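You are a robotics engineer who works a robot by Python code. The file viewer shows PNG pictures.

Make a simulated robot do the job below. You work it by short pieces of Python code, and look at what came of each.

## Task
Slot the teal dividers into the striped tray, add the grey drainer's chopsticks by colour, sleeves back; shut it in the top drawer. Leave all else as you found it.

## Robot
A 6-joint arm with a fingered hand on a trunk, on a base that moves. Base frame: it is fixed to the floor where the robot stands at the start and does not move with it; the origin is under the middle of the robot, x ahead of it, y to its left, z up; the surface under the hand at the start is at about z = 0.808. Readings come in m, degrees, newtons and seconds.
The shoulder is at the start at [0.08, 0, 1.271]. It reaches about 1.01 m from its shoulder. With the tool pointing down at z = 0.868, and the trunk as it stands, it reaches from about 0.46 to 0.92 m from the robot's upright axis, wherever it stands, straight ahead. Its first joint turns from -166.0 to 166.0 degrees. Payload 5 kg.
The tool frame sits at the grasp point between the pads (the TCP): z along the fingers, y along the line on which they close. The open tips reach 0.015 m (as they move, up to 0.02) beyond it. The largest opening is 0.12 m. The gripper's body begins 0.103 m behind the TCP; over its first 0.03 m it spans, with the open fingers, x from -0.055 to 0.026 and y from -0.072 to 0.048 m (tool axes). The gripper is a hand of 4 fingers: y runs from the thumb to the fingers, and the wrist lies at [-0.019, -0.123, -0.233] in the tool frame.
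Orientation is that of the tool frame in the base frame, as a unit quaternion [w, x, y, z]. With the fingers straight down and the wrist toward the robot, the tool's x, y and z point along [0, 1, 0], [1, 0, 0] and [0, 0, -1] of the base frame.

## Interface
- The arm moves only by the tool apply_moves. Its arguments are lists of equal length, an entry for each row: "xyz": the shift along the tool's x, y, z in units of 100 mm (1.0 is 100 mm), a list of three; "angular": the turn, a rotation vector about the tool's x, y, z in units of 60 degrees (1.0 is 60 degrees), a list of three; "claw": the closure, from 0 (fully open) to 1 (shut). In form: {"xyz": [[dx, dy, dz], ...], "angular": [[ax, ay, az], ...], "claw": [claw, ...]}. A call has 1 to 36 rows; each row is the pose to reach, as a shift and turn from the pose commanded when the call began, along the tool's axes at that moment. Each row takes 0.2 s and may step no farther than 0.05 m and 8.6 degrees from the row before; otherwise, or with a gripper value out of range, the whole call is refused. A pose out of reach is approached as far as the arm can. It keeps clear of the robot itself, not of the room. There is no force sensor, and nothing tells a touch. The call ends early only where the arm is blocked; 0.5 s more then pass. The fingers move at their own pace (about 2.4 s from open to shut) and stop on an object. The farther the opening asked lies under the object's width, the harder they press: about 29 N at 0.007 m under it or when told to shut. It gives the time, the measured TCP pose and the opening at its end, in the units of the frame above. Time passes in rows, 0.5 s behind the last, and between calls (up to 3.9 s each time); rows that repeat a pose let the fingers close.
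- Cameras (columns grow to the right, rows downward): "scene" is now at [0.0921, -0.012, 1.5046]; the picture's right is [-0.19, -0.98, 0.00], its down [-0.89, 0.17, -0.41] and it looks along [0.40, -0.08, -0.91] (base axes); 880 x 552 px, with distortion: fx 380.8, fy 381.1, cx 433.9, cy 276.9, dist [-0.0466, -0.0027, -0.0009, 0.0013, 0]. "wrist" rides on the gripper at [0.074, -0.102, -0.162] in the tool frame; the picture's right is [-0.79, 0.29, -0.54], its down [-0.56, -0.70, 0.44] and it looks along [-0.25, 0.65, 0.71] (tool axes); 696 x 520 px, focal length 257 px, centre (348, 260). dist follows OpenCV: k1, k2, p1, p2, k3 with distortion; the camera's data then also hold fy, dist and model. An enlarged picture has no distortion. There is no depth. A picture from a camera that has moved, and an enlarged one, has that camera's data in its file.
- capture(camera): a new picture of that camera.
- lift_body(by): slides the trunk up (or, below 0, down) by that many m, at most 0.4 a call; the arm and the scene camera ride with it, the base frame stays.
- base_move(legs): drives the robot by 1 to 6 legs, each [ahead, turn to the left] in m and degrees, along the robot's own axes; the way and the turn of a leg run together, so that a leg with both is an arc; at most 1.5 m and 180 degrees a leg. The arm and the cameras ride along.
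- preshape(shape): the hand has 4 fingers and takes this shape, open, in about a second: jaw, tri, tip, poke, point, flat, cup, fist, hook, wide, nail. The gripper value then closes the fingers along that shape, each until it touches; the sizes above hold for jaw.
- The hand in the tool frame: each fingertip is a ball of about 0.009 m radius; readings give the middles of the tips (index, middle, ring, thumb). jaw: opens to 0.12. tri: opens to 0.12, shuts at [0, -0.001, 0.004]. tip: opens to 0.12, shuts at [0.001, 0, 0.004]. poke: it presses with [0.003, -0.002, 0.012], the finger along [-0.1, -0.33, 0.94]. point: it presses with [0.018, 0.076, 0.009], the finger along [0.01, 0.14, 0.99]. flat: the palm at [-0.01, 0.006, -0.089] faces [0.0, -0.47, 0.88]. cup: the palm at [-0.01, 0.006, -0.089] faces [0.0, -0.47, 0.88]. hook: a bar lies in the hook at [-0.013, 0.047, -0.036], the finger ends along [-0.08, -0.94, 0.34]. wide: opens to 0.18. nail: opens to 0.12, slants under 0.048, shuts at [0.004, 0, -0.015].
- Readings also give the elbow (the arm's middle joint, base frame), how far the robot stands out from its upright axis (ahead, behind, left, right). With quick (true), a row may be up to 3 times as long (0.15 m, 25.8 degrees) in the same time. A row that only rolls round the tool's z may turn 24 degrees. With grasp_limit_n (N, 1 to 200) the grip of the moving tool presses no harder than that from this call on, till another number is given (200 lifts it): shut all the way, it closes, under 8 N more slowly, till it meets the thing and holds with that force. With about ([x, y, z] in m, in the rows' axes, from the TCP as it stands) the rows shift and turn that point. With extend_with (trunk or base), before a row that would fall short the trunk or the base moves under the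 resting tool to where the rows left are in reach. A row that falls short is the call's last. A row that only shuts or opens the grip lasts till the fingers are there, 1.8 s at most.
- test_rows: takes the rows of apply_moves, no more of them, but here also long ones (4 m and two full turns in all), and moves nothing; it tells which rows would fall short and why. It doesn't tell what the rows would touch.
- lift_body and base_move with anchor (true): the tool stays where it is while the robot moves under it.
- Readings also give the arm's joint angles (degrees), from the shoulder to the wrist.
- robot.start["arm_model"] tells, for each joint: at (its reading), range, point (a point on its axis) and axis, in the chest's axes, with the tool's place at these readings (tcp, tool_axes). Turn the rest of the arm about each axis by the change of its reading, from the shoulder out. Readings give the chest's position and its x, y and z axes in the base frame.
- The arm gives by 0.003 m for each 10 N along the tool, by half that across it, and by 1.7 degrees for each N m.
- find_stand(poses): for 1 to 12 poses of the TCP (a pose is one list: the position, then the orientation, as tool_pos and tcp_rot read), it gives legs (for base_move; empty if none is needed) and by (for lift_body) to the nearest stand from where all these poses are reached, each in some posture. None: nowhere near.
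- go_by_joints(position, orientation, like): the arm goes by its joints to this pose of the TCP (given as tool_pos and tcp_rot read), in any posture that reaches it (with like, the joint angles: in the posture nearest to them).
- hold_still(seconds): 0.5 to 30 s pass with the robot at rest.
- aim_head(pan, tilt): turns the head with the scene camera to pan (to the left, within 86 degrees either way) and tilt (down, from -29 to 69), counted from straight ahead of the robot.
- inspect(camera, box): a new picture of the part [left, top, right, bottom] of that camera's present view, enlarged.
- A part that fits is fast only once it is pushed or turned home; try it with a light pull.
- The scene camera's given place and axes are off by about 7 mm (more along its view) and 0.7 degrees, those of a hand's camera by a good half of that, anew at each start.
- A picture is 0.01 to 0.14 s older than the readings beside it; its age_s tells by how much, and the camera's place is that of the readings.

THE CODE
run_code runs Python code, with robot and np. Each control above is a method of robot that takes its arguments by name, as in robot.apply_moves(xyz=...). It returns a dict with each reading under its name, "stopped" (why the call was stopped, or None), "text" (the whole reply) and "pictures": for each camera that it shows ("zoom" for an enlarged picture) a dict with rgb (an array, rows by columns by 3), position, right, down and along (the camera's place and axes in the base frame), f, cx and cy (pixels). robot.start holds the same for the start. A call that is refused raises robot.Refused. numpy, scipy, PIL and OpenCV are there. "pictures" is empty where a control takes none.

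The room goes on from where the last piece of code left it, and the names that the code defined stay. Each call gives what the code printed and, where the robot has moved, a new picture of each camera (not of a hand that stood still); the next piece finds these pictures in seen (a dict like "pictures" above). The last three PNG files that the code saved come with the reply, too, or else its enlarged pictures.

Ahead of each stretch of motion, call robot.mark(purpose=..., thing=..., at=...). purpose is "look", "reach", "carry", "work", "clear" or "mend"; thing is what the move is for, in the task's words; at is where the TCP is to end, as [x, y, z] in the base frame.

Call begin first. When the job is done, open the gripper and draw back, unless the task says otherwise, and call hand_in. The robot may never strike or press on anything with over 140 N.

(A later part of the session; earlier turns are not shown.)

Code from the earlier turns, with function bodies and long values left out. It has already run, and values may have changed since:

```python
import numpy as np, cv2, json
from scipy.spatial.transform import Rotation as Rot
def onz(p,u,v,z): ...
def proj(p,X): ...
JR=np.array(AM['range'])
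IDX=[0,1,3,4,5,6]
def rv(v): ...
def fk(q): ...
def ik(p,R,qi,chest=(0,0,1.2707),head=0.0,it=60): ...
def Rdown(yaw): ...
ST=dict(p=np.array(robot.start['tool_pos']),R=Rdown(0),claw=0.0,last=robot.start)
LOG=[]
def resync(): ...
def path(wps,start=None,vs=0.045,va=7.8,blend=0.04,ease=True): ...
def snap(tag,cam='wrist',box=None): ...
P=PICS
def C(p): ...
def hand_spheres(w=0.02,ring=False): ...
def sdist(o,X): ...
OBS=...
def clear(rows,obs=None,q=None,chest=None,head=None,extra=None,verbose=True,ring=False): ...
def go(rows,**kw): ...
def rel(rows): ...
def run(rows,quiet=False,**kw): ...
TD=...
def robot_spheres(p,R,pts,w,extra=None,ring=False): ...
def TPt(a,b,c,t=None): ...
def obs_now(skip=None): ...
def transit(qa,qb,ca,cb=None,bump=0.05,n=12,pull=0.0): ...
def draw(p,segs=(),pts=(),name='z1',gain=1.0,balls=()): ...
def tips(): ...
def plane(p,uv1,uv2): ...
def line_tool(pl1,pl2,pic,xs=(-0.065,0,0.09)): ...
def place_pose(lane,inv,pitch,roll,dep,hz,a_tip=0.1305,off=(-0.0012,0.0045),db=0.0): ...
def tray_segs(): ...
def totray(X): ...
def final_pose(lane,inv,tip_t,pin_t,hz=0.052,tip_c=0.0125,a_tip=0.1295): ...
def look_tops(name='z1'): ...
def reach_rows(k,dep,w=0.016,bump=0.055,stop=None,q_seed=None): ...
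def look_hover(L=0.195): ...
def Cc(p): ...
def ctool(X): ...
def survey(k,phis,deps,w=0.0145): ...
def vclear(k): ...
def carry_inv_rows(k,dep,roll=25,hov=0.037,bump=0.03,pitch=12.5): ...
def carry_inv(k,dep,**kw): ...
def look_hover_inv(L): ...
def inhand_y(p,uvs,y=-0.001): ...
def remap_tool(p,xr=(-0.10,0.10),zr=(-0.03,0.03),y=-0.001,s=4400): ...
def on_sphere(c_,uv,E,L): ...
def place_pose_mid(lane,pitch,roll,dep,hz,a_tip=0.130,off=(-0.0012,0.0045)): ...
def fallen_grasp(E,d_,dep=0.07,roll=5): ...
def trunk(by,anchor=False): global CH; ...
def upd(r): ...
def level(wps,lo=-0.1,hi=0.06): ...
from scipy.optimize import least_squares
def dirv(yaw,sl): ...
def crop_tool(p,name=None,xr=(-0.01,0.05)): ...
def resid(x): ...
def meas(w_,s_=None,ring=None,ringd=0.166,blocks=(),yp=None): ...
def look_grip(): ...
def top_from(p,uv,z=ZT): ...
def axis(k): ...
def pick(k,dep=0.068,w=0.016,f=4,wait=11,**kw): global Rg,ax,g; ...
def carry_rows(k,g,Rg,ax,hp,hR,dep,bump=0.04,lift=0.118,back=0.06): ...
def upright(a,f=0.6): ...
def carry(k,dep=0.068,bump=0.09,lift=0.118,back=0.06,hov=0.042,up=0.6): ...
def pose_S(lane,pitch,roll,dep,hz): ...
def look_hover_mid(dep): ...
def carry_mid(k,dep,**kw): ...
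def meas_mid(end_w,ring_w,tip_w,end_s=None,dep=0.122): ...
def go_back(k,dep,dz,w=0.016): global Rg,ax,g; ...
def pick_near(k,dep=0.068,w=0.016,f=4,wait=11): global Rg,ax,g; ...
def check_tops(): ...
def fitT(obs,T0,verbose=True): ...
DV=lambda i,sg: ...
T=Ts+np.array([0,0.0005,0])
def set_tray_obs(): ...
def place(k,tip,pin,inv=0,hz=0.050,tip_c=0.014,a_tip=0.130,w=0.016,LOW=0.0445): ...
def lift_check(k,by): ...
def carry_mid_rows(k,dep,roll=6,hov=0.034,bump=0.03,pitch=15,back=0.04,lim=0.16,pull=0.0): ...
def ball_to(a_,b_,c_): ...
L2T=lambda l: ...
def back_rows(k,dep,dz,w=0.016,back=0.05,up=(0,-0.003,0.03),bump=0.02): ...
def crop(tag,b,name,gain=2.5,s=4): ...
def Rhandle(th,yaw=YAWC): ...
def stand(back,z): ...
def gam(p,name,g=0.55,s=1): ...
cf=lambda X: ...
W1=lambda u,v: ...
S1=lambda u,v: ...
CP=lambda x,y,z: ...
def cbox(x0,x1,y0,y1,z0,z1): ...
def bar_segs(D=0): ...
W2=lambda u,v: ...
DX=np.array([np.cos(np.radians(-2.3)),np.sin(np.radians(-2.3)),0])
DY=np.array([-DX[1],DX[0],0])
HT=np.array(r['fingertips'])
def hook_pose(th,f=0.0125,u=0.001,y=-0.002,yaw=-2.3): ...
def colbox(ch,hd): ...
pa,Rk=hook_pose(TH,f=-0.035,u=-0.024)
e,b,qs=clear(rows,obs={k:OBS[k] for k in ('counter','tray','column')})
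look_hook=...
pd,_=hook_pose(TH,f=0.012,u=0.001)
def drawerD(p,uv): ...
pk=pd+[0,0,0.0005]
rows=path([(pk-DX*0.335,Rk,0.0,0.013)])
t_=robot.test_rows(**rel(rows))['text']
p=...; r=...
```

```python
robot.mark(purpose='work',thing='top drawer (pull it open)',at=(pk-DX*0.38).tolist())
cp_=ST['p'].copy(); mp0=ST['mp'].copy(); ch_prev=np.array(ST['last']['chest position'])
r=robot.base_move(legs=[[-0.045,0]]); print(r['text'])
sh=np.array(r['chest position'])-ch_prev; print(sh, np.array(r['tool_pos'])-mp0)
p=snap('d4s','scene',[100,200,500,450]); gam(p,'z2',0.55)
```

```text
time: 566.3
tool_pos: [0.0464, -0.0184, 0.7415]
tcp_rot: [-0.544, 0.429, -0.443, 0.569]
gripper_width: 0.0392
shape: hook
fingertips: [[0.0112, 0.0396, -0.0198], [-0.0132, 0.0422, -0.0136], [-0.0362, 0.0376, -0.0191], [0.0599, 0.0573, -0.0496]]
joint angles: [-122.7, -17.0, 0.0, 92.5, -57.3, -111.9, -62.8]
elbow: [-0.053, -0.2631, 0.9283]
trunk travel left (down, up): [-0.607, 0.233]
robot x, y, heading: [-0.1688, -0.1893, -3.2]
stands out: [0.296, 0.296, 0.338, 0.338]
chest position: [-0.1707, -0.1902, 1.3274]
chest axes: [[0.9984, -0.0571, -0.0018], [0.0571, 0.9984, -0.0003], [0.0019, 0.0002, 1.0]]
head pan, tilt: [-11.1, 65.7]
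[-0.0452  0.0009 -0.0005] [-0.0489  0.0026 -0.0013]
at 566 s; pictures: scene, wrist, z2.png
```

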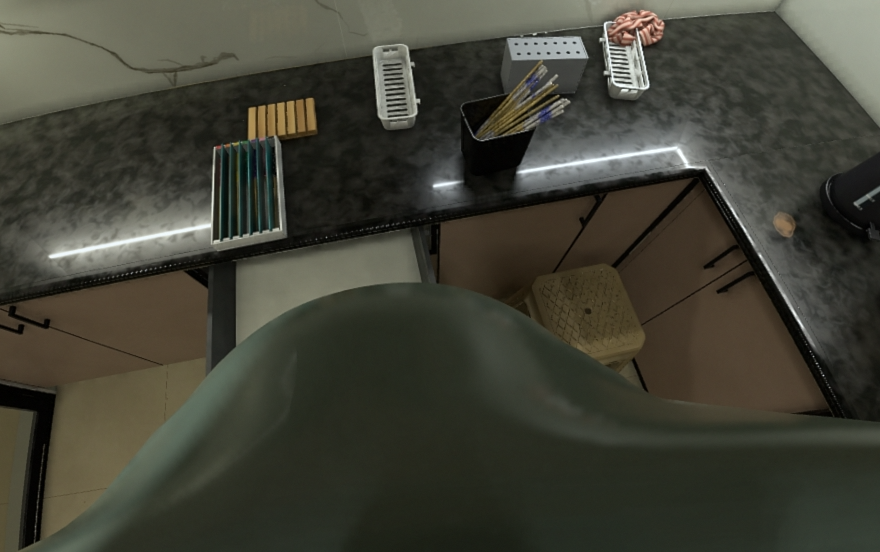

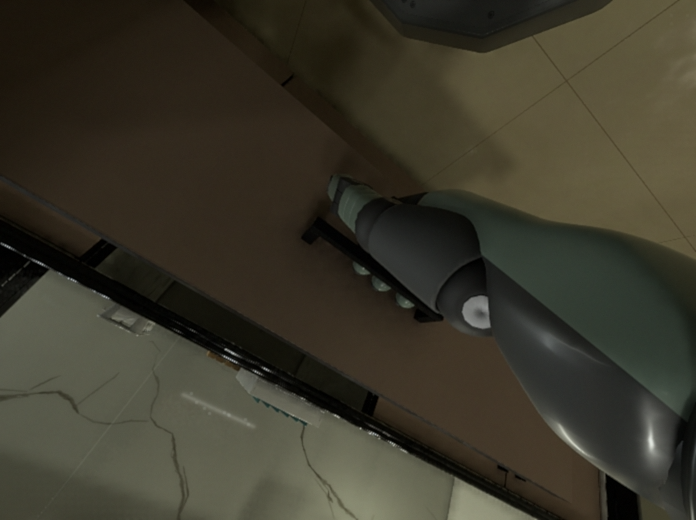

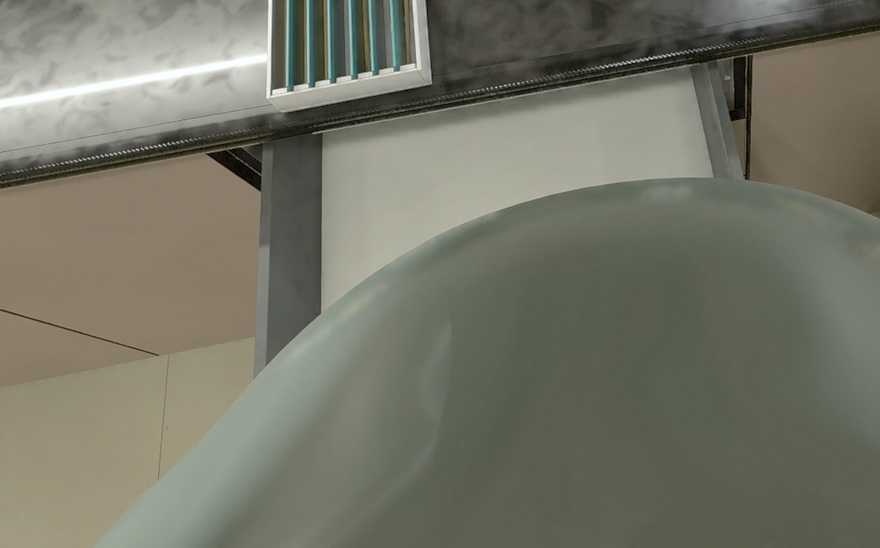

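```python
CH=np.array([-0.172,-0.1895,1.3265]); upd(r); LOG.append({k:v for k,v in r.items() if k!='pictures'})
ST['p']=cp_+np.array([-0.0455,0.0022,0]); print(ST['p'],ST['mp'],ST['head'])
DO=0.381
def set_drawer(D):
    OBS['bar']=cbox(0.4105-D,0.4363-D,-0.082,0.050,0.694,0.7044)
    OBS['panel']=cbox(0.4363-D,0.4363+0.02-D,-0.32,0.29,0.591,0.772)
    OBS['dleft']=cbox(0.4363-D,0.44,0.22,0.27,0.60,0.75); OBS['dright']=cbox(0.4363-D,0.44,-0.30,-0.26,0.60,0.75)
    OBS['dfloor']=cbox(0.4363-D,0.44,-0.30,0.27,0.60,0.615)
set_drawer(DO); OBS['column']=colbox(CH,-3.3); OBS.pop('bar2',None)
_hs_tri=hand_spheres
SHAPE='hook'
def hand_spheres(w=0.02,ring=False):
    H=_hs_tri(w,ring)
    if SHAPE!='hook': return H
    S_=[]
    for x,dy,dz in ((0.011,0.0,-0.002),(-0.0135,0.005,0.005),(-0.037,-0.001,0.0)):
        S_+=[(x,0.0415+dy,-0.016+dz,0.0105),(x,0.06+dy/2,-0.023+dz,0.011),(x,0.077,-0.032+dz,0.012),(x,0.058,-0.06,0.012),(x,0.036,-0.085,0.014)]
    S_+=[(0.06,0.058,-0.051,0.012),(0.054,0.04,-0.066,0.012),(0.042,0.02,-0.085,0.015),(0.025,-0.005,-0.098,0.018),(0.005,-0.035,-0.11,0.022)]
    return np.vstack([S_,H[-11:]])
tip_t=(HT[0]+HT[2])/2
def at_tip(th,f,u,y=0.0):
    R=Rhandle(th,-2.3); base=ST['p']+ST['R']@tip_t
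    return base+DX*f+DY*y+[0,0,u]-R@tip_t,R
w1=at_tip(105,-0.001,-0.026); w2=at_tip(88,-0.034,-0.034,0.005); w3=at_tip(72,-0.058,0.015,0.012); w4=at_tip(58,-0.045,0.085,0.02); w5=at_tip(50,0.02,0.135,0.025)
pl=np.array([0.19,0.04,0.885]); Rl=Rhandle(45,-2.3)
rows=path([(w1[0],w1[1],0.0,0.011),(w2[0],w2[1],0.0,0.02),(w3[0],w3[1],0.0,0.03),(w4[0],w4[1],0.0),(w5[0],w5[1],0.0),(pl,Rl,0.0)],vs=0.04,va=7)
for i in range(0,len(rows),3): clear(rows[i:i+3],q=None if i==0 else qs[-1]); e,b,qs=clear(rows[:i+3],verbose=False)
print(len(rows),robot.test_rows(**rel(rows))['text'])
```

```text
[ 0.048  -0.0196  0.7444] [ 0.0464 -0.0184  0.7415] -3.2732662410976596
n 3 ikerr 0.0 limit margin 3.0 qend [-123.  -16.    0.   89.  -57. -110.  -60.] maxstep 1.7 {'bar': (-0.0147, 0, 10), 'column': (0.0121, 2, 'arm8'), 'panel': (-0.0053, 0, 5), 'dfloor': (0.0195, 2, 7)}
n 3 ikerr 0.0 limit margin 5.6 qend [-120.  -19.    0.  102.  -45. -107.  -65.] maxstep 6.3 {'bar': (0.01, 0, 10), 'column': (0.0124, 0, 'arm8'), 'panel': (0.0043, 0, 5), 'dfloor': (0.0203, 0, 7)}
n 3 ikerr 0.0 limit margin 5.6 qend [-107.  -22.    0.  125.  -31. -109.  -83.] maxstep 8.1 {'bar': (0.0189, 0, 5), 'column': (0.0279, 0, 'arm8'), 'panel': (0.042, 0, 5)}
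n 3 ikerr 0.0338 limit margin 0.0 qend [ -75.  -15.    0.  140.  -16. -115. -115.] maxstep 11.4 {'panel': (0.0292, 1, 5)}
n 3 ikerr 0.1153 limit margin 0.0 qend [ -56.    2.    0.  135.   -9. -115. -131.] maxstep 6.4 {'panel': (0.0374, 0, 7)}
n 1 ikerr 0.1216 limit margin 0.0 qend [ -55.    4.    0.  134.   -9. -115. -132.] maxstep 0 {}
16 would fall short: row 12, 13, 14, 15, 16 (row 12: joint 5 at its end (1 is at the shoulder); short by 0.037 m and 4.0 degrees; the last pose is in reach with the trunk moved by 0.1 m; with extend_with the robot looks for a place from which the rows are in reach)
fingertips at the last pose, as now bent (base frame): [[0.148, 0.033, 0.865], [0.15, 0.057, 0.859], [0.151, 0.081, 0.866], [0.112, -0.015, 0.875]]
at 566 s; pictures: scene, wrist
```

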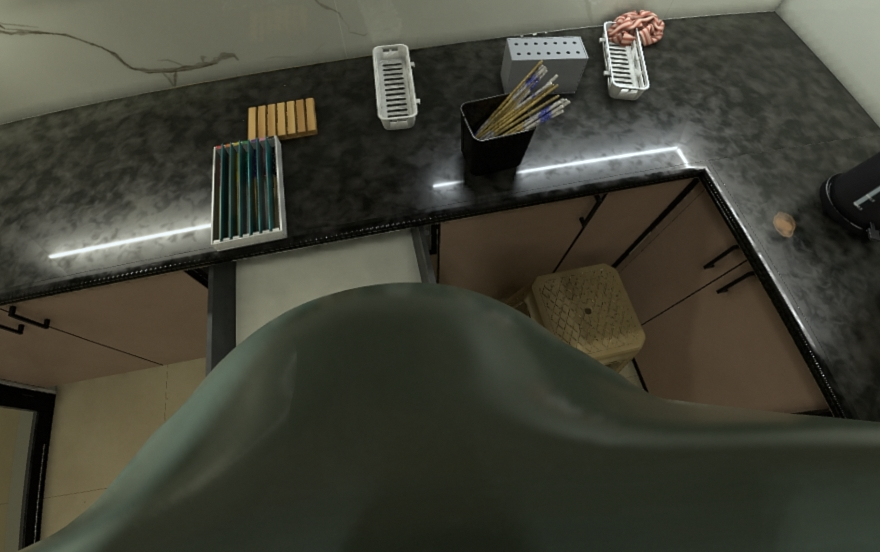

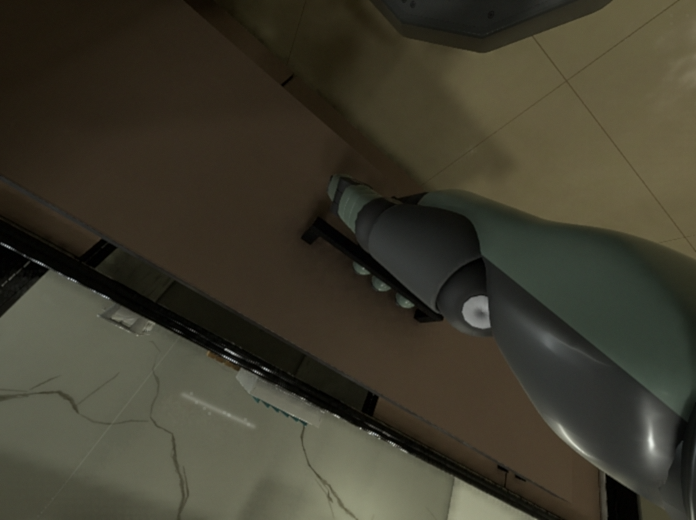

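```python
def fkw(q,ch=None,hd=None):
    ch=ST['chest'] if ch is None else ch; hd=ST['head'] if hd is None else hd
    p,R,pts,_=fk(q); Rc=rv([0,0,np.radians(hd)]); return Rc@p+ch,Rc@R
def Rtray(roll,yaw=None):
    yaw=np.degrees(T[2]) if yaw is None else yaw
    return rv(np.array([np.cos(np.radians(yaw)),np.sin(np.radians(yaw)),0])*np.radians(roll))@Rdown(90+yaw)
Rt=Rtray(8.5)
qh,e,_=ik(TPt(0,-0.02,0.085),Rt,[-11,54,0,31,45,-80,-87],ST['chest'],ST['head']); print(qh.round(),e)
qg,e,_=ik(TPt(0,-0.02,0.027),Rt,[-11,54,0,31,45,-80,-87],ST['chest'],ST['head']); print(qg.round(),e)
w4=at_tip(78,-0.05,0.10,0.02)
q4,e,_=ik(w4[0],w4[1],[-107,-22,0,125,-31,-109,-83],ST['chest'],ST['head']); print(q4.round(),e)
w3=at_tip(80,-0.056,0.015,0.012)
q3,e,_=ik(w3[0],w3[1],[-107,-22,0,125,-31,-109,-83],ST['chest'],ST['head']); print(q3.round(),e)
for s in np.linspace(0,1,11):
    q=q3+(qh-q3)*s; p_,R_=fkw(q); print(round(s,1),q[IDX].round(),p_.round(3),'z',R_[:,2].round(2),'y',R_[:,1].round(2),'cam',(p_+R_@[0.074,-0.102,-0.162]).round(2),(R_@[-0.25,0.65,0.71]).round(2))
```

```text
[-12.  54.   0.  40.  45. -86. -80.] 2.3289603124418544e-06
[-12.  58.   0.  21.  46. -76. -90.] 5.015764370025384e-06
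[-116.  -18.    0.  128.  -44. -115.  -85.] 0.040886312275382156
[-119.  -20.    0.  114.  -40. -112.  -71.] 3.480442965522126e-07
0.0 [-119.  -20.  114.  -40. -112.  -71.] [ 0.011 -0.006  0.753] z [ 0.98 -0.04 -0.17] y [-0.17  0.01 -0.98] cam [-0.13 -0.07  0.88] [ 0.6   0.23 -0.76]
0.1 [-108.  -12.  106.  -32. -109.  -72.] [0.006 0.029 0.715] z [ 0.93 -0.18 -0.32] y [-0.32  0.02 -0.95] cam [-0.13 -0.02  0.87] [ 0.5   0.13 -0.85]
0.2 [ -98.   -5.   99.  -23. -107.  -73.] [0.015 0.07  0.688] z [ 0.84 -0.3  -0.46] y [-0.45  0.08 -0.89] cam [-0.1   0.04  0.86] [ 0.38  0.07 -0.92]
0.3 [ -87.    2.   92.  -15. -104.  -74.] [0.039 0.114 0.672] z [ 0.71 -0.4  -0.59] y [-0.56  0.19 -0.81] cam [-0.05  0.09  0.86] [ 0.24  0.07 -0.96]
0.4 [ -76.   10.   84.   -6. -101.  -75.] [0.081 0.156 0.668] z [ 0.55 -0.45 -0.7 ] y [-0.63  0.34 -0.7 ] cam [0.01 0.13 0.86] [ 0.12  0.11 -0.98]
0.5 [-65.  17.  77.   2. -99. -76.] [0.141 0.19  0.676] z [ 0.39 -0.45 -0.81] y [-0.64  0.5  -0.59] cam [0.09 0.16 0.87] [ 0.03  0.19 -0.98]
0.6 [-55.  25.  69.  11. -96. -77.] [0.216 0.21  0.697] z [ 0.23 -0.4  -0.89] y [-0.59  0.67 -0.45] cam [0.18 0.16 0.89] [-0.03  0.31 -0.94]
0.7 [-44.  32.  62.  19. -94. -77.] [0.303 0.211 0.729] z [ 0.1  -0.3  -0.95] y [-0.49  0.81 -0.31] cam [0.27 0.14 0.92] [-0.03  0.44 -0.89]
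0.8 [-33.  39.  55.  28. -91. -78.] [0.398 0.188 0.774] z [ 0.02 -0.16 -0.99] y [-0.34  0.93 -0.16] cam [0.36 0.1  0.95] [ 0.02  0.57 -0.81]
0.9 [-22.  47.  47.  36. -88. -79.] [0.493 0.139 0.829] z [-0.02 -0.01 -1.  ] y [-0.16  0.99 -0.01] cam [0.44 0.03 0.99] [ 0.13  0.68 -0.72]
1.0 [-12.  54.  40.  45. -86. -80.] [0.58  0.063 0.894] z [ 0.    0.15 -0.99] y [0.03 0.99 0.15] cam [ 0.5  -0.06  1.04] [ 0.27  0.74 -0.61]
at 566 s; pictures: none, as the robot has not moved
```

```python
def optpath(qa,qb,N=12,init=None,w=0.02,margin=0.025,keys=None,extra=None,wp=1.0,lim=5):
    obs=[OBS[k] for k in keys]
    def full(x):
        Q=np.tile(qa,(N+1,1)).astype(float); Q[1:-1][:,IDX]=x.reshape(N-1,6); Q[-1]=qb; return Q
    Rc=rv([0,0,np.radians(ST['head'])]); ch=ST['chest']
    def res(x):
        Q=full(x); o=[(np.diff(Q[:,IDX],axis=0)/20).ravel(),(np.diff(Q[:,IDX],2,axis=0)/8).ravel()]; Ps=[]
        for q in Q:
            p,R,pts,_=fk(q); p=Rc@p+ch; R=Rc@R; pts=(Rc@pts.T).T+ch; Ps.append(p)
            X,r_,n=robot_spheres(p,R,pts,w,extra)
            o.append([max(0,margin-(sdist(ob,X)-r_).min())/0.004 for ob in obs])
            o.append(np.maximum(0,np.maximum(JR[:,0]+lim-q,q-JR[:,1]+lim))[IDX]/0.7)
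        o.append(wp*(np.diff(np.array(Ps),axis=0)/0.05).ravel()); o.append(wp*(np.diff(np.array(Ps),2,axis=0)/0.03).ravel())
        return np.concatenate(o)
    Q0=np.array([qa+(qb-qa)*s for s in np.linspace(0,1,N+1)]) if init is None else init
    s=least_squares(res,Q0[1:-1][:,IDX].ravel(),max_nfev=40); return full(s.x)
w2=at_tip(92,-0.030,-0.032,0.004)
q2,e,_=ik(w2[0],w2[1],[-120,-19,0,102,-45,-107,-65],ST['chest'],ST['head']); print(q2.round(),e)
ks=np.array([q2,[-116,-20,0,118,-38,-110,-72],[-104,-16,0,125,-25,-110,-75],[-80,-5,0,125,-5,-110,-78],[-50,12,0,108,20,-108,-75],[-28,33,0,80,36,-100,-75],qh],float)
N=14; init=np.array([[np.interp(s,np.linspace(0,1,len(ks)),ks[:,j]) for j in range(7)] for s in np.linspace(0,1,N+1)])
Q=optpath(q2,qh,N,init,keys=['bar','panel','dleft','counter','tray'],margin=0.018,lim=4)
for q in Q:
    p_,R_=fkw(q); print(q[IDX].round(),p_.round(3),'z',R_[:,2].round(2),'cam',(p_+R_@[0.074,-0.102,-0.162]).round(2),(R_@[-0.25,0.65,0.71]).round(2))
```

```text
[-122.  -18.    0.   97.  -47. -108.  -62.] 2.479830001316555e-06
[-122.  -18.   97.  -47. -108.  -62.] [ 0.028 -0.015  0.71 ] z [ 1.   -0.04  0.03] cam [-0.14 -0.08  0.81] [ 0.74  0.22 -0.62]
[-119.  -18.  105.  -44. -108.  -66.] [0.018 0.003 0.728] z [ 0.99 -0.06 -0.09] cam [-0.14 -0.07  0.84] [ 0.67  0.23 -0.7 ]
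[-115.  -17.  112.  -40. -108.  -69.] [0.012 0.021 0.747] z [ 0.97 -0.07 -0.21] cam [-0.13 -0.05  0.87] [ 0.58  0.26 -0.76]
[-110.  -16.  118.  -35. -108.  -72.] [0.011 0.041 0.766] z [ 0.94 -0.09 -0.33] cam [-0.12 -0.03  0.9 ] [ 0.5   0.29 -0.81]
[-103.  -14.  123.  -30. -108.  -75.] [0.018 0.062 0.784] z [ 0.89 -0.12 -0.44] cam [-0.1  -0.02  0.93] [ 0.43  0.32 -0.84]
[ -94.  -10.  126.  -24. -108.  -76.] [0.036 0.085 0.8  ] z [ 0.83 -0.16 -0.54] cam [-0.08  0.01  0.95] [ 0.37  0.36 -0.85]
[ -83.   -6.  127.  -16. -109.  -77.] [0.066 0.107 0.815] z [ 0.74 -0.2  -0.64] cam [-0.04  0.03  0.97] [ 0.32  0.39 -0.86]
[ -72.   -1.  125.   -8. -109.  -77.] [0.109 0.127 0.826] z [ 0.64 -0.22 -0.74] cam [0.01 0.04 0.99] [ 0.28  0.43 -0.85]
[ -60.    5.  120.    2. -109.  -77.] [0.165 0.141 0.832] z [ 0.53 -0.23 -0.82] cam [0.08 0.06 1.  ] [ 0.24  0.47 -0.85]
[ -49.   12.  112.   11. -109.  -76.] [0.23  0.147 0.838] z [ 0.4  -0.21 -0.89] cam [0.15 0.06 1.01] [ 0.19  0.51 -0.83]
[ -39.   20.  102.   20. -108.  -76.] [0.301 0.146 0.845] z [ 0.28 -0.16 -0.95] cam [0.23 0.05 1.01] [ 0.15  0.57 -0.8 ]
[ -30.   28.   89.   29. -105.  -76.] [0.374 0.136 0.855] z [ 0.17 -0.09 -0.98] cam [0.31 0.03 1.02] [ 0.13  0.63 -0.76]
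[ -23.   36.   74.   35. -101.  -77.] [0.446 0.118 0.866] z [ 0.07 -0.01 -1.  ] cam [0.39 0.   1.03] [ 0.13  0.68 -0.71]
[-17.  45.  57.  41. -94. -78.] [0.516 0.093 0.879] z [ 0.02  0.07 -1.  ] cam [ 0.45 -0.03  1.03] [ 0.18  0.73 -0.66]
[-12.  54.  40.  45. -86. -80.] [0.58  0.063 0.894] z [ 0.    0.15 -0.99] cam [ 0.5  -0.06  1.04] [ 0.27  0.74 -0.61]
at 566 s; pictures: none, as the robot has not moved
```

```python
wps=[(w1[0],w1[1],0.0,0.011),(w2[0],w2[1],0.0,0.02)]+[(*fkw(q),0.0) for q in Q[1:10]]
rows=path(wps,vs=0.042,va=7.2)
e,b,qs=clear(rows[4:]); t_=robot.test_rows(**rel(rows))['text']; print(len(rows),t_)
if t_.startswith('every'):
    robot.mark(purpose='clear',thing='handle of the top drawer',at=[float(x) for x in rows[-1][0]])
    r=run(rows); print(r['fingertips'])
    robot.mark(purpose='reach',thing='filled tray',at=[float(x) for x in TPt(-0.005,-0.02,0.027)])
    r=robot.preshape(shape='jaw'); upd(r); ST['claw']=0.0; SHAPE='jaw'; print(r['fingertips'],r['gripper_width'])
    p=snap('d5'); gam(p,'z1',0.55,1.5); p=snap('d5s','scene',[100,200,500,450]); gam(p,'z2',0.55)
```

```text
n 14 ikerr 0.0 limit margin 5.7 qend [ -49.   12.    0.  112.   11. -109.  -76.] maxstep 7.9 {'bar': (0.013, 0, 10), 'column': (0.014, 0, 'arm8'), 'panel': (0.0154, 8, 6), 'dleft': (0.0465, 9, 7), 'dfloor': (0.0386, 0, 7)}
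18 every row is in reach
fingertips at the last pose, as now bent (base frame): [[0.195, 0.179, 0.829], [0.215, 0.194, 0.828], [0.234, 0.205, 0.84], [0.136, 0.172, 0.84]]
t 570.4 pos [0.2292, 0.1493, 0.8311] dpos mm [-0.9  1.9 -6.7] drot [-0.45  1.03  0.12] w 0.0399 q [-48.5, 12.6, 0.0, 110.5, 11.7, -108.5, -76.1] chest [-0.1727, -0.1901, 1.3273] stop None
[[0.0112, 0.0396, -0.0198], [-0.0131, 0.0448, -0.0122], [-0.0369, 0.0371, -0.0179], [0.0599, 0.0573, -0.0496]]
[[0.0078, 0.0675, 0.0026], [-0.0136, 0.0683, 0.004], [-0.0358, 0.0668, 0.0005], [0.0099, -0.0632, 0.0039]] 0.1114
at 571 s; pictures: scene, wrist, z1.png, z2.png
```

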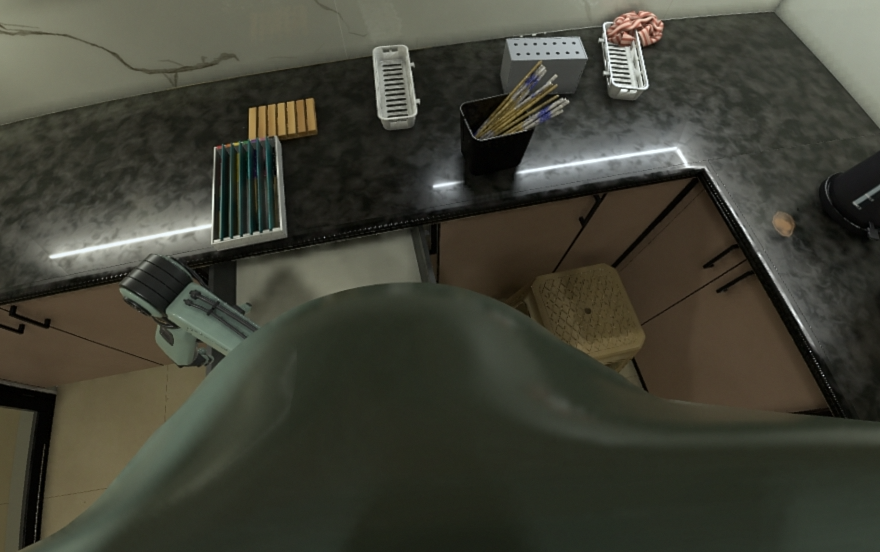

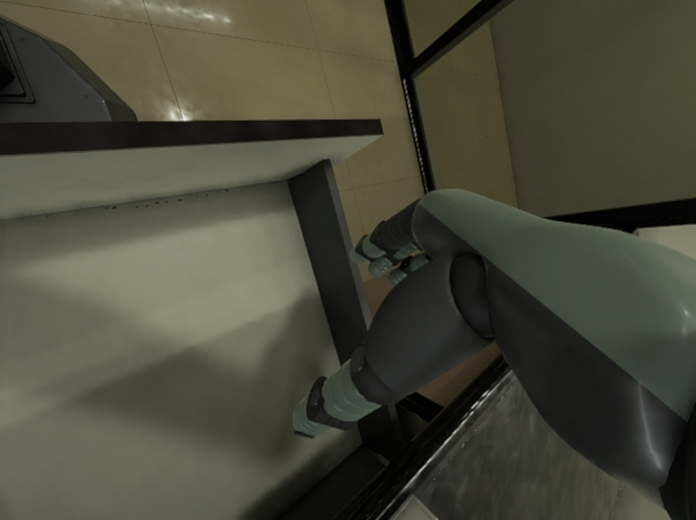

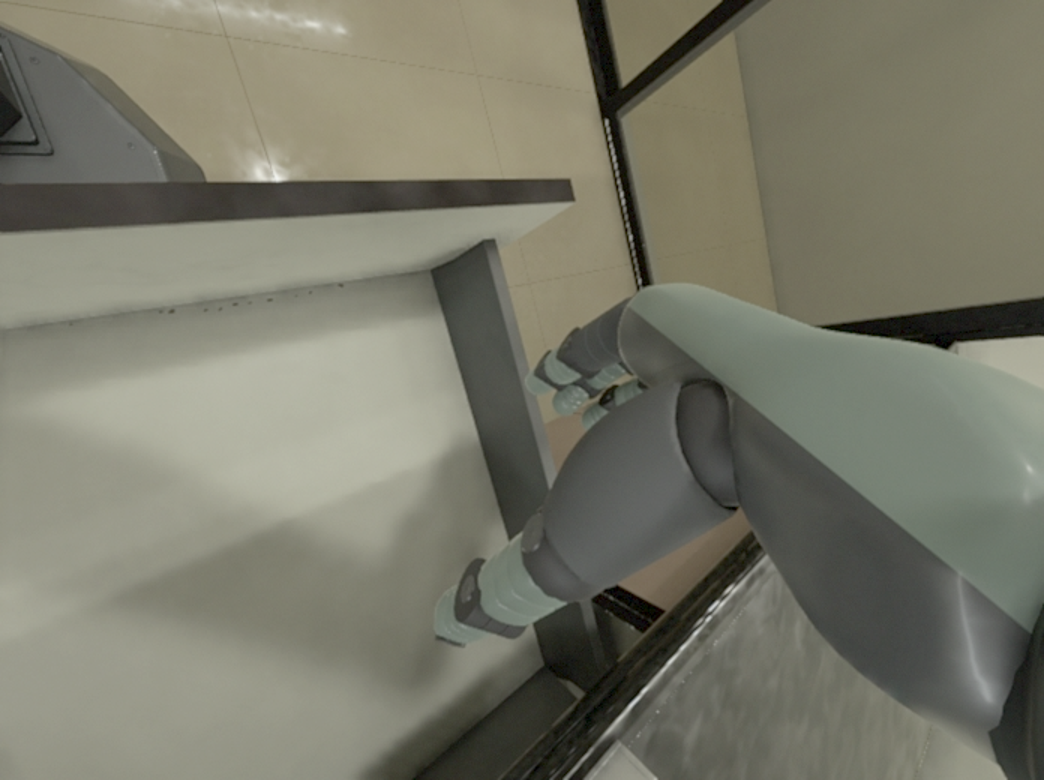

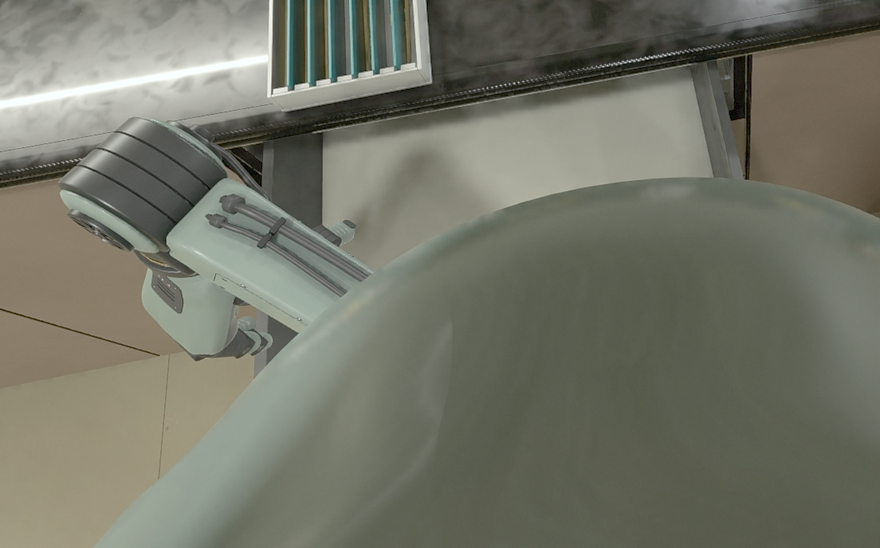

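```python
gam(snap('d5a','wrist',[200,100,400,250]),'z1',0.55,1.4); gam(snap('d5b','wrist',[270,370,470,520]),'z2',0.45,1.4)
c5=C(P['d5']); W5=lambda u,v:(c5,(u+.5)/1.5-.5,(v+.5)/1.5-.5); s5=C(P['d5s'])
for z in (0.60,0.615,0.63,0.645):
    print(z,'FL',cf(onz(*W5(431,269),z)).round(4),'BL',cf(onz(*W5(546,667),z)).round(4),'F',cf(onz(*W5(5,329),z)).round(4),'sceneL',cf(onz(s5,322,140,z)).round(4),cf(onz(s5,322,220,z)).round(4),'sceneR',cf(onz(s5,693,72,z)).round(4),cf(onz(s5,711,176,z)).round(4))
for z in (0.76,0.77,0.78):
    print(z,[cf(onz(*W5(*uv),z)).round(4).tolist() for uv in ((0,231),(574,200),(0,184),(571,179))])
print(ST['mp'],ST['p'],cf(np.array(c5['position'])))
```

```text
0.6 FL [0.063  0.2473 0.6   ] BL [0.5634 0.2492 0.6   ] F [ 0.0641 -0.0547  0.6   ] sceneL [0.5135 0.2467 0.6   ] [0.3952 0.2452 0.6   ] sceneR [ 0.5172 -0.2651  0.6   ] [ 0.3546 -0.26    0.6   ]
0.615 FL [0.0663 0.2407 0.615 ] BL [0.5477 0.2425 0.615 ] F [ 0.0673 -0.0499  0.615 ] sceneL [0.5044 0.2395 0.615 ] [0.3879 0.238  0.615 ] sceneR [ 0.5081 -0.2643  0.615 ] [ 0.348  -0.2593  0.615 ]
0.63 FL [0.0696 0.234  0.63  ] BL [0.532  0.2358 0.63  ] F [ 0.0706 -0.0451  0.63  ] sceneL [0.4954 0.2323 0.63  ] [0.3807 0.2309 0.63  ] sceneR [ 0.499  -0.2635  0.63  ] [ 0.3415 -0.2586  0.63  ]
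0.645 FL [0.0729 0.2273 0.645 ] BL [0.5164 0.2291 0.645 ] F [ 0.0738 -0.0403  0.645 ] sceneL [0.4863 0.2251 0.645 ] [0.3735 0.2237 0.645 ] sceneR [ 0.4899 -0.2627  0.645 ] [ 0.3349 -0.2578  0.645 ]
0.76 [[0.062, 0.0062, 0.76], [0.06, 0.3127, 0.76], [0.0444, 0.0115, 0.76], [0.0437, 0.3146, 0.76]]
0.77 [[0.0657, 0.009, 0.77], [0.0638, 0.3025, 0.77], [0.0489, 0.014, 0.77], [0.0482, 0.3043, 0.77]]
0.78 [[0.0694, 0.0118, 0.78], [0.0676, 0.2923, 0.78], [0.0533, 0.0166, 0.78], [0.0527, 0.294, 0.78]]
[0.2291 0.1492 0.8309] [0.2301 0.1474 0.8378] [0.1498 0.0718 0.9955]
at 571 s; pictures: z1.png, z2.png
```

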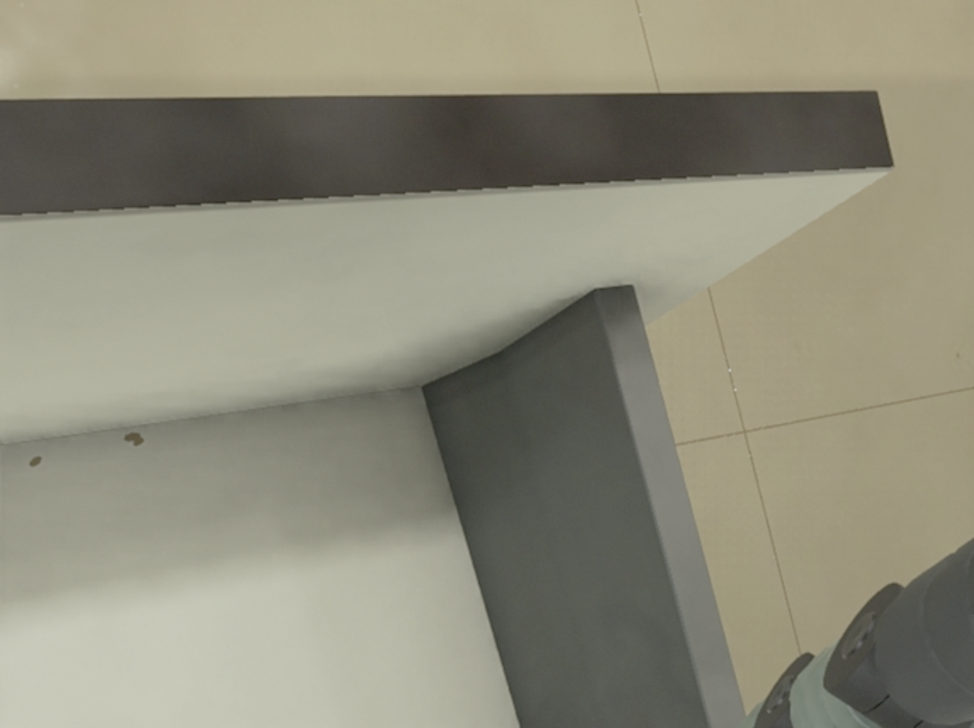

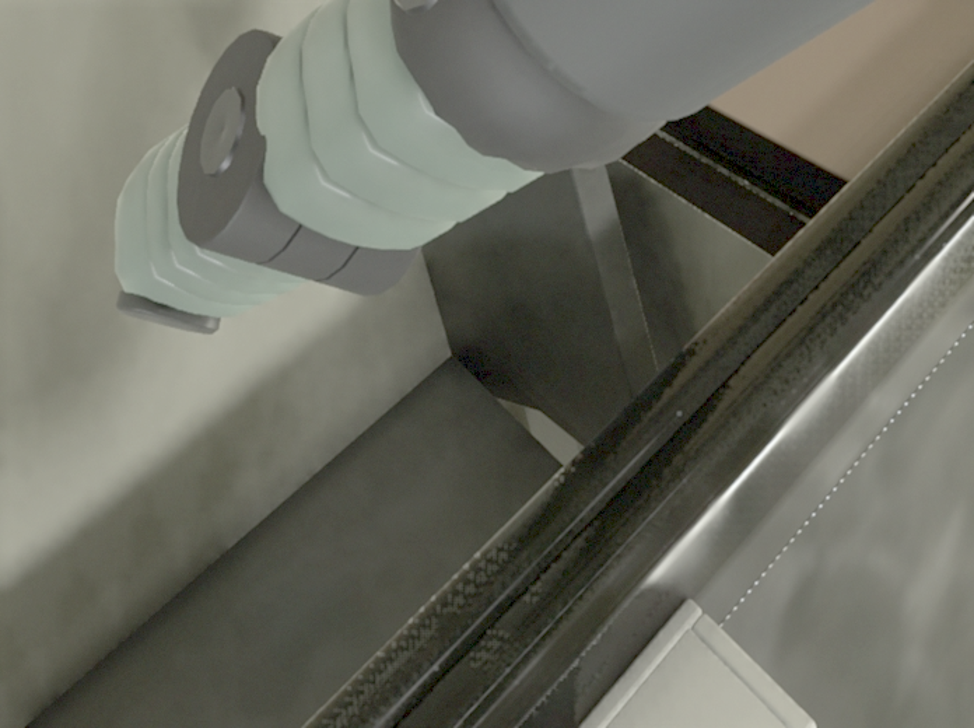

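```python
print(TD if len(str(TD))<600 else TD.keys())
ST['p']=ST['p']+[0,0,-0.003]
_hs2=hand_spheres
def hand_spheres(w=0.02,ring=False):
    if SHAPE!='jaw': return _hs2(w,ring)
    h=w/2+0.009; S_=[]
    for x in (0.008,-0.014,-0.036):
        S_+=[(x,h,0.004,0.0095),(x,h+0.002,-0.012,0.011),(x,h,-0.035,0.012),(x,(h+0.036)/2,-0.06,0.012),(x,0.036,-0.085,0.014)]
    S_+=[(0,-h-0.001,0.003,0.0105),(0,-h-0.002,-0.02,0.012),(0,-h+0.002,-0.045,0.014),(0,-0.058,-0.08,0.018),(0,-0.045,-0.11,0.022)]
    return np.vstack([S_,_hs_tri(w)[-11:]])
FT=np.array([-0.014,0.069,0.004])   # finger-ball line in tool frame
def tray_grip(roll=8.5,dz=0.0,a=-0.005,bf=0.0439,cfin=0.032,ft=FT):
    R=Rtray(roll); return TPt(a+0.014,bf,cfin+dz)-R@ft,R
ph,Rt=tray_grip(dz=0.055); print(totray(ph),totray(tray_grip()[0]),totray(tray_grip()[0]+Rt@[0,-0.07,0.002]))
wps=[(fkw(q)[0]+[0,0,0.02*s],fkw(q)[1],0.0) for q,s in zip(Q[10:14],(0.8,1.3,1.4,1))]+[(ph,Rt,0.0,0.03)]
rows=path(wps,vs=0.04,va=7.2)
e,b,qs=clear(rows,ring=True); t_=robot.test_rows(**rel(rows))['text']; print(len(rows),t_)
```

```text
{'L': np.float64(0.2891786153684754), 'W': np.float64(0.15926616939366636), 'H': np.float64(0.031672797069855776), 'F': np.float64(0.00390537289311883), 'pitch': np.float64(0.021925836472960532), 'sw': np.float64(0.016269361048830026), 'sx': np.float64(0.04460607924317821), 'pw': np.float64(0.014216998983242728), 'px0': np.float64(0.13546477883433036), 'px1': np.float64(0.14385097530191912), 'pz': np.float64(0.03186726227950182), 'wall': 0.003, 'z0': np.float64(0.8089170906734738)}
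[-0.005  -0.0249  0.0808] [-0.005  -0.0249  0.0258] [-0.005  -0.0939  0.0134]
n 12 ikerr 0.0 limit margin 5.3 qend [-11.  53.   0.  42.  45. -87. -80.] maxstep 8.6 {'tray': (0.0206, 11, 15), 'dleft': (0.049, 0, 0)}
12 every row is in reach
fingertips at the last pose, as now bent (base frame): [[0.569, 0.129, 0.885], [0.591, 0.129, 0.884], [0.613, 0.128, 0.888], [0.572, -0.006, 0.866]]
at 571 s; pictures: scene, wrist
```

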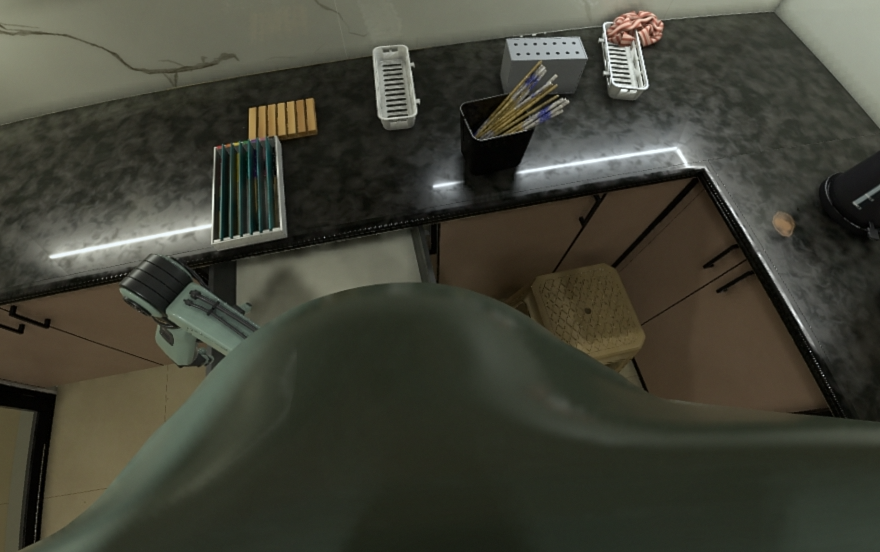

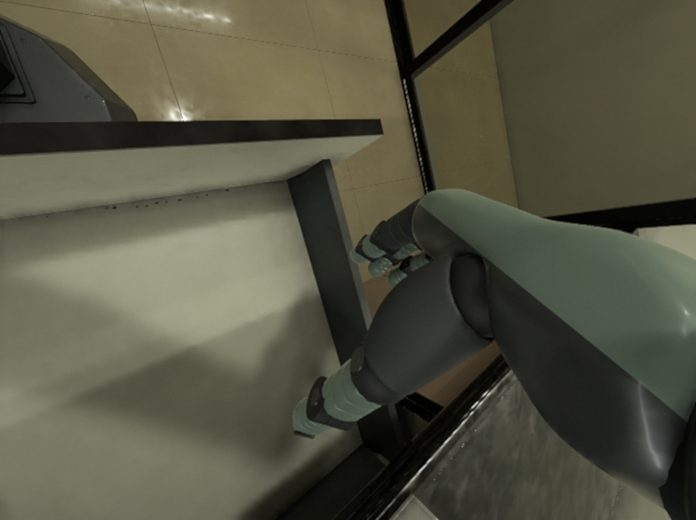

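```python
ph2,_=tray_grip(dz=0.036)
rows=path(wps+[(ph2,Rt,0.0,0.018)],vs=0.04,va=7.2)
r=go(rows); print(r['fingertips'])
def look_tray():
    f=ST['last']['fingertips']; B=[(ST['mp']+ST['mR']@np.array(x),0.009) for x in f]
    print('tips tray',[(totray(x[0])*1e3).round(1).tolist() for x in B])
    u,v=proj(C(snap('tmp','scene')),ST['mp'])[0]
    p=snap('ts','scene',[u-60,v-45,u+60,v+30]); draw(p,tray_segs(),[],'z1',1.6,balls=B)
    p=snap('tf'); draw(p,tray_segs(),[],'z2',1.8,balls=B)
    p=snap('tw','wrist',[310,215,430,305]); draw(p,tray_segs(),[],'z3',2.0,balls=B)
look_tray()
```

```text
n 13 ikerr 0.0 limit margin 5.3 qend [-11.  53.   0.  39.  45. -84. -82.] maxstep 8.7 {'counter': (0.0381, 12, 15), 'tray': (0.0058, 12, 15), 'dleft': (0.0491, 0, 0)}
t 574.5 pos [0.5748, 0.0617, 0.8595] dpos mm [ -0.3   3.5 -11.2] drot [-0.34  1.06 -0.28] w 0.1144 q [-11.5, 54.9, 0.0, 32.8, 44.9, -82.1, -83.8] chest [-0.1724, -0.1902, 1.3273] stop None
!!! SHORT time: 574.5
tool_pos: [0.5748, 0.0617, 0.8595]
tcp_rot: [-0.008, 0.017, 0.997, 0.071]
gripper_width: 0.1144
shape: jaw
fingertips: [[0.0077, 0.0697, 0.0042], [-0.0139, 0.0688, 0.0045], [-0.0355, 0.0689, -0.0004], [0.0008, -0.07, 0.0024]]
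joint angles: [-11.5, 54.9, 0.0, 32.8, 44.9, -82.1, -83.8]
elbow: [0.2598, -0.1423, 1.1259]
joints allow a turn about the tool's z of: [170.0, 0.0]
trunk travel left (down, up): [-0.607, 0.233]
robot x, y, heading: [-0.1687, -0.1892, -3.2]
stands out: [0.804, 0.296, 0.379, 0.338]
chest position: [-0.1724, -0.1902, 1.3273]
chest axes: [[0.9984, -0.0572, -0.0001], [0.0572, 0.9984, -0.0001], [0.0001, 0.0001, 1.0]]
head pan, tilt: [-11.1, 65.7]
Traceback (most recent call last):
  File "code249", line 3, in <module>
    r=go(rows); print(r['fingertips'])
  File "code24", line 46, in go
    return run(rows,**kw)
  File "code29", line 23, in run
    print('!!! SHORT',r['text']); raise RuntimeError('move fell short')
                                  ^^^^^^^^^^^^^^^^^^^^^^^^^^^^^^^^^^^^^
RuntimeError: move fell short
at 574 s; pictures: scene, wrist
```

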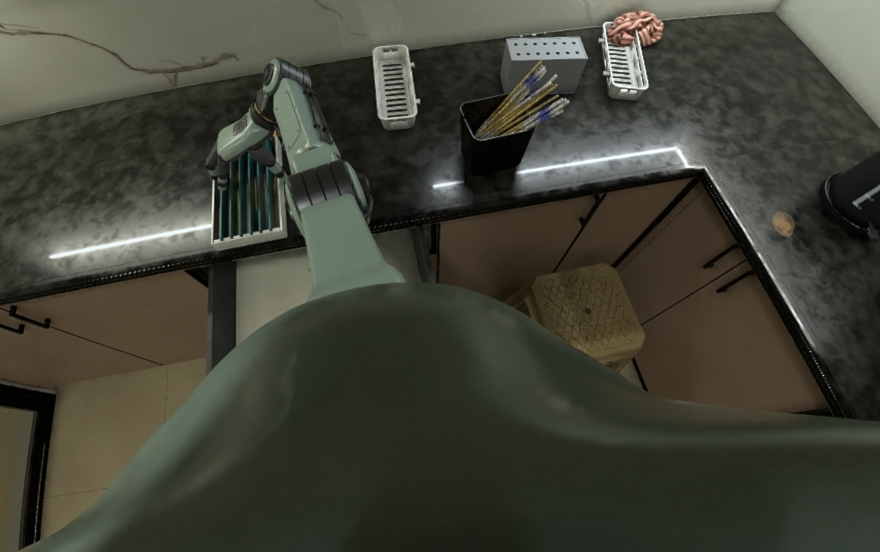

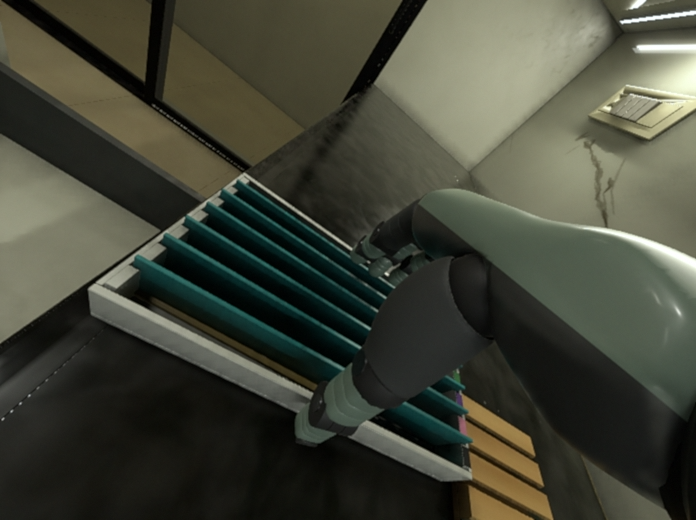

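```python
resync()
def look_tray():
    f=ST['last']['fingertips']; B=[(ST['mp']+ST['mR']@np.array(x),0.009) for x in f]
    print('tips tray',[(totray(x[0])*1e3).round(1).tolist() for x in B])
    u,v=proj(C(snap('tmp','scene')),ST['mp'])[0]
    p=snap('ts','scene',[u-60,v-45,u+60,v+30]); draw(p,[],[],'z1',1.6,balls=B)
    p=snap('tf'); draw(p,tray_segs(),[],'z2',1.8,balls=B)
    p=snap('tw','wrist',[310,215,430,305]); draw(p,tray_segs(),[],'z3',2.0,balls=B)
look_tray(); print(np.degrees(Rot.from_matrix(ST['mR']@Rt.T).as_rotvec()))
```

```text
tips tray [[-12.6, 48.2, 56.4], [9.0, 47.2, 55.6], [30.7, 46.5, 60.1], [-6.7, -90.4, 38.3]]
[-0.3385  1.0637 -0.2822]
at 574 s; pictures: z1.png, z2.png, z3.png
```

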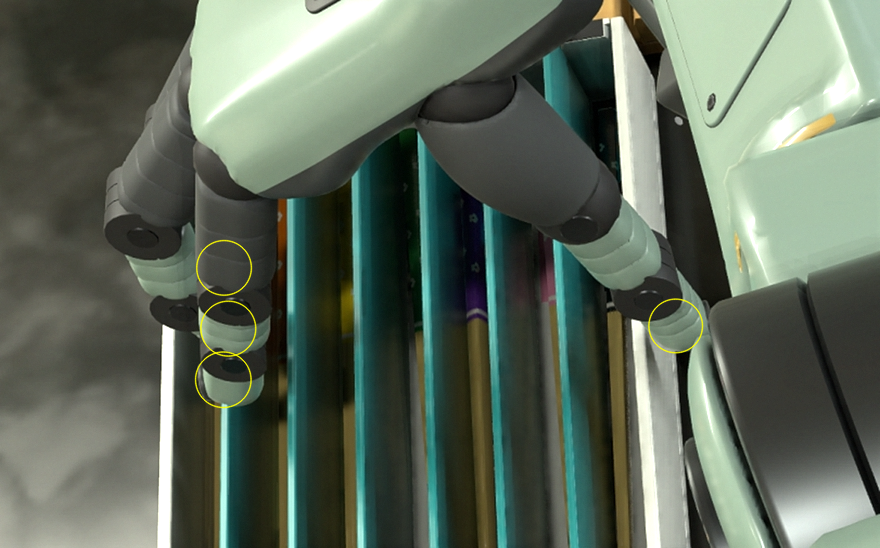

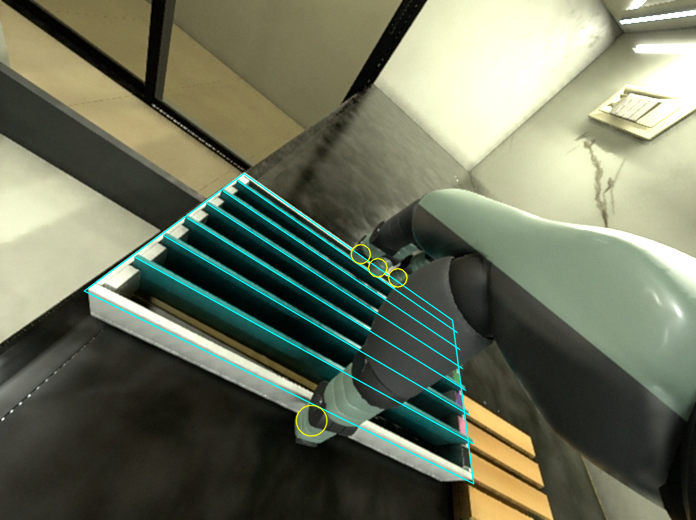

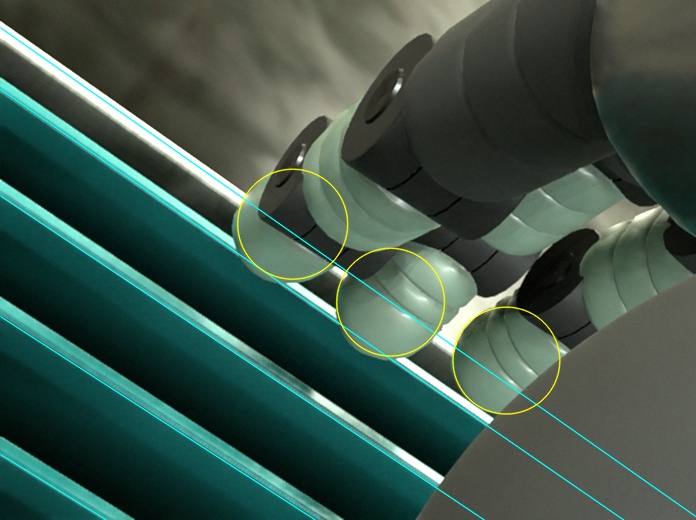

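```python
f=ST['last']['fingertips']; B=[(ST['mp']+ST['mR']@np.array(x),0.009) for x in f]
p=snap('tth','wrist',[270,330,450,465]); draw(p,[],[],'z1',2.2,balls=B)
u,v=proj(C(snap('tmp','scene')),ST['mp'])[0]
p=snap('ts1','scene',[u-52,v-35,u+0,v+20]); gam(p,'z2',0.6)
p=snap('ts2','scene',[u-15,v-38,u+45,v+14]); gam(p,'z3',0.6)
for t in ('tth','ts1','ts2'): print(t,P[t]['rgb'].shape,[proj(C(P[t]),b[0])[0].round().tolist() for b in B])
```

```text
tth (520, 696, 3) [[349.0, -294.0], [415.0, -242.0], [492.0, -203.0], [160.0, 347.0]]
ts1 (548, 880, 3) [[394.0, 418.0], [401.0, 348.0], [395.0, 264.0], [1016.0, 344.0]]
ts2 (548, 880, 3) [[-44.0, 468.0], [-37.0, 393.0], [-43.0, 304.0], [618.0, 389.0]]
at 574 s; pictures: z1.png, z2.png, z3.png
```

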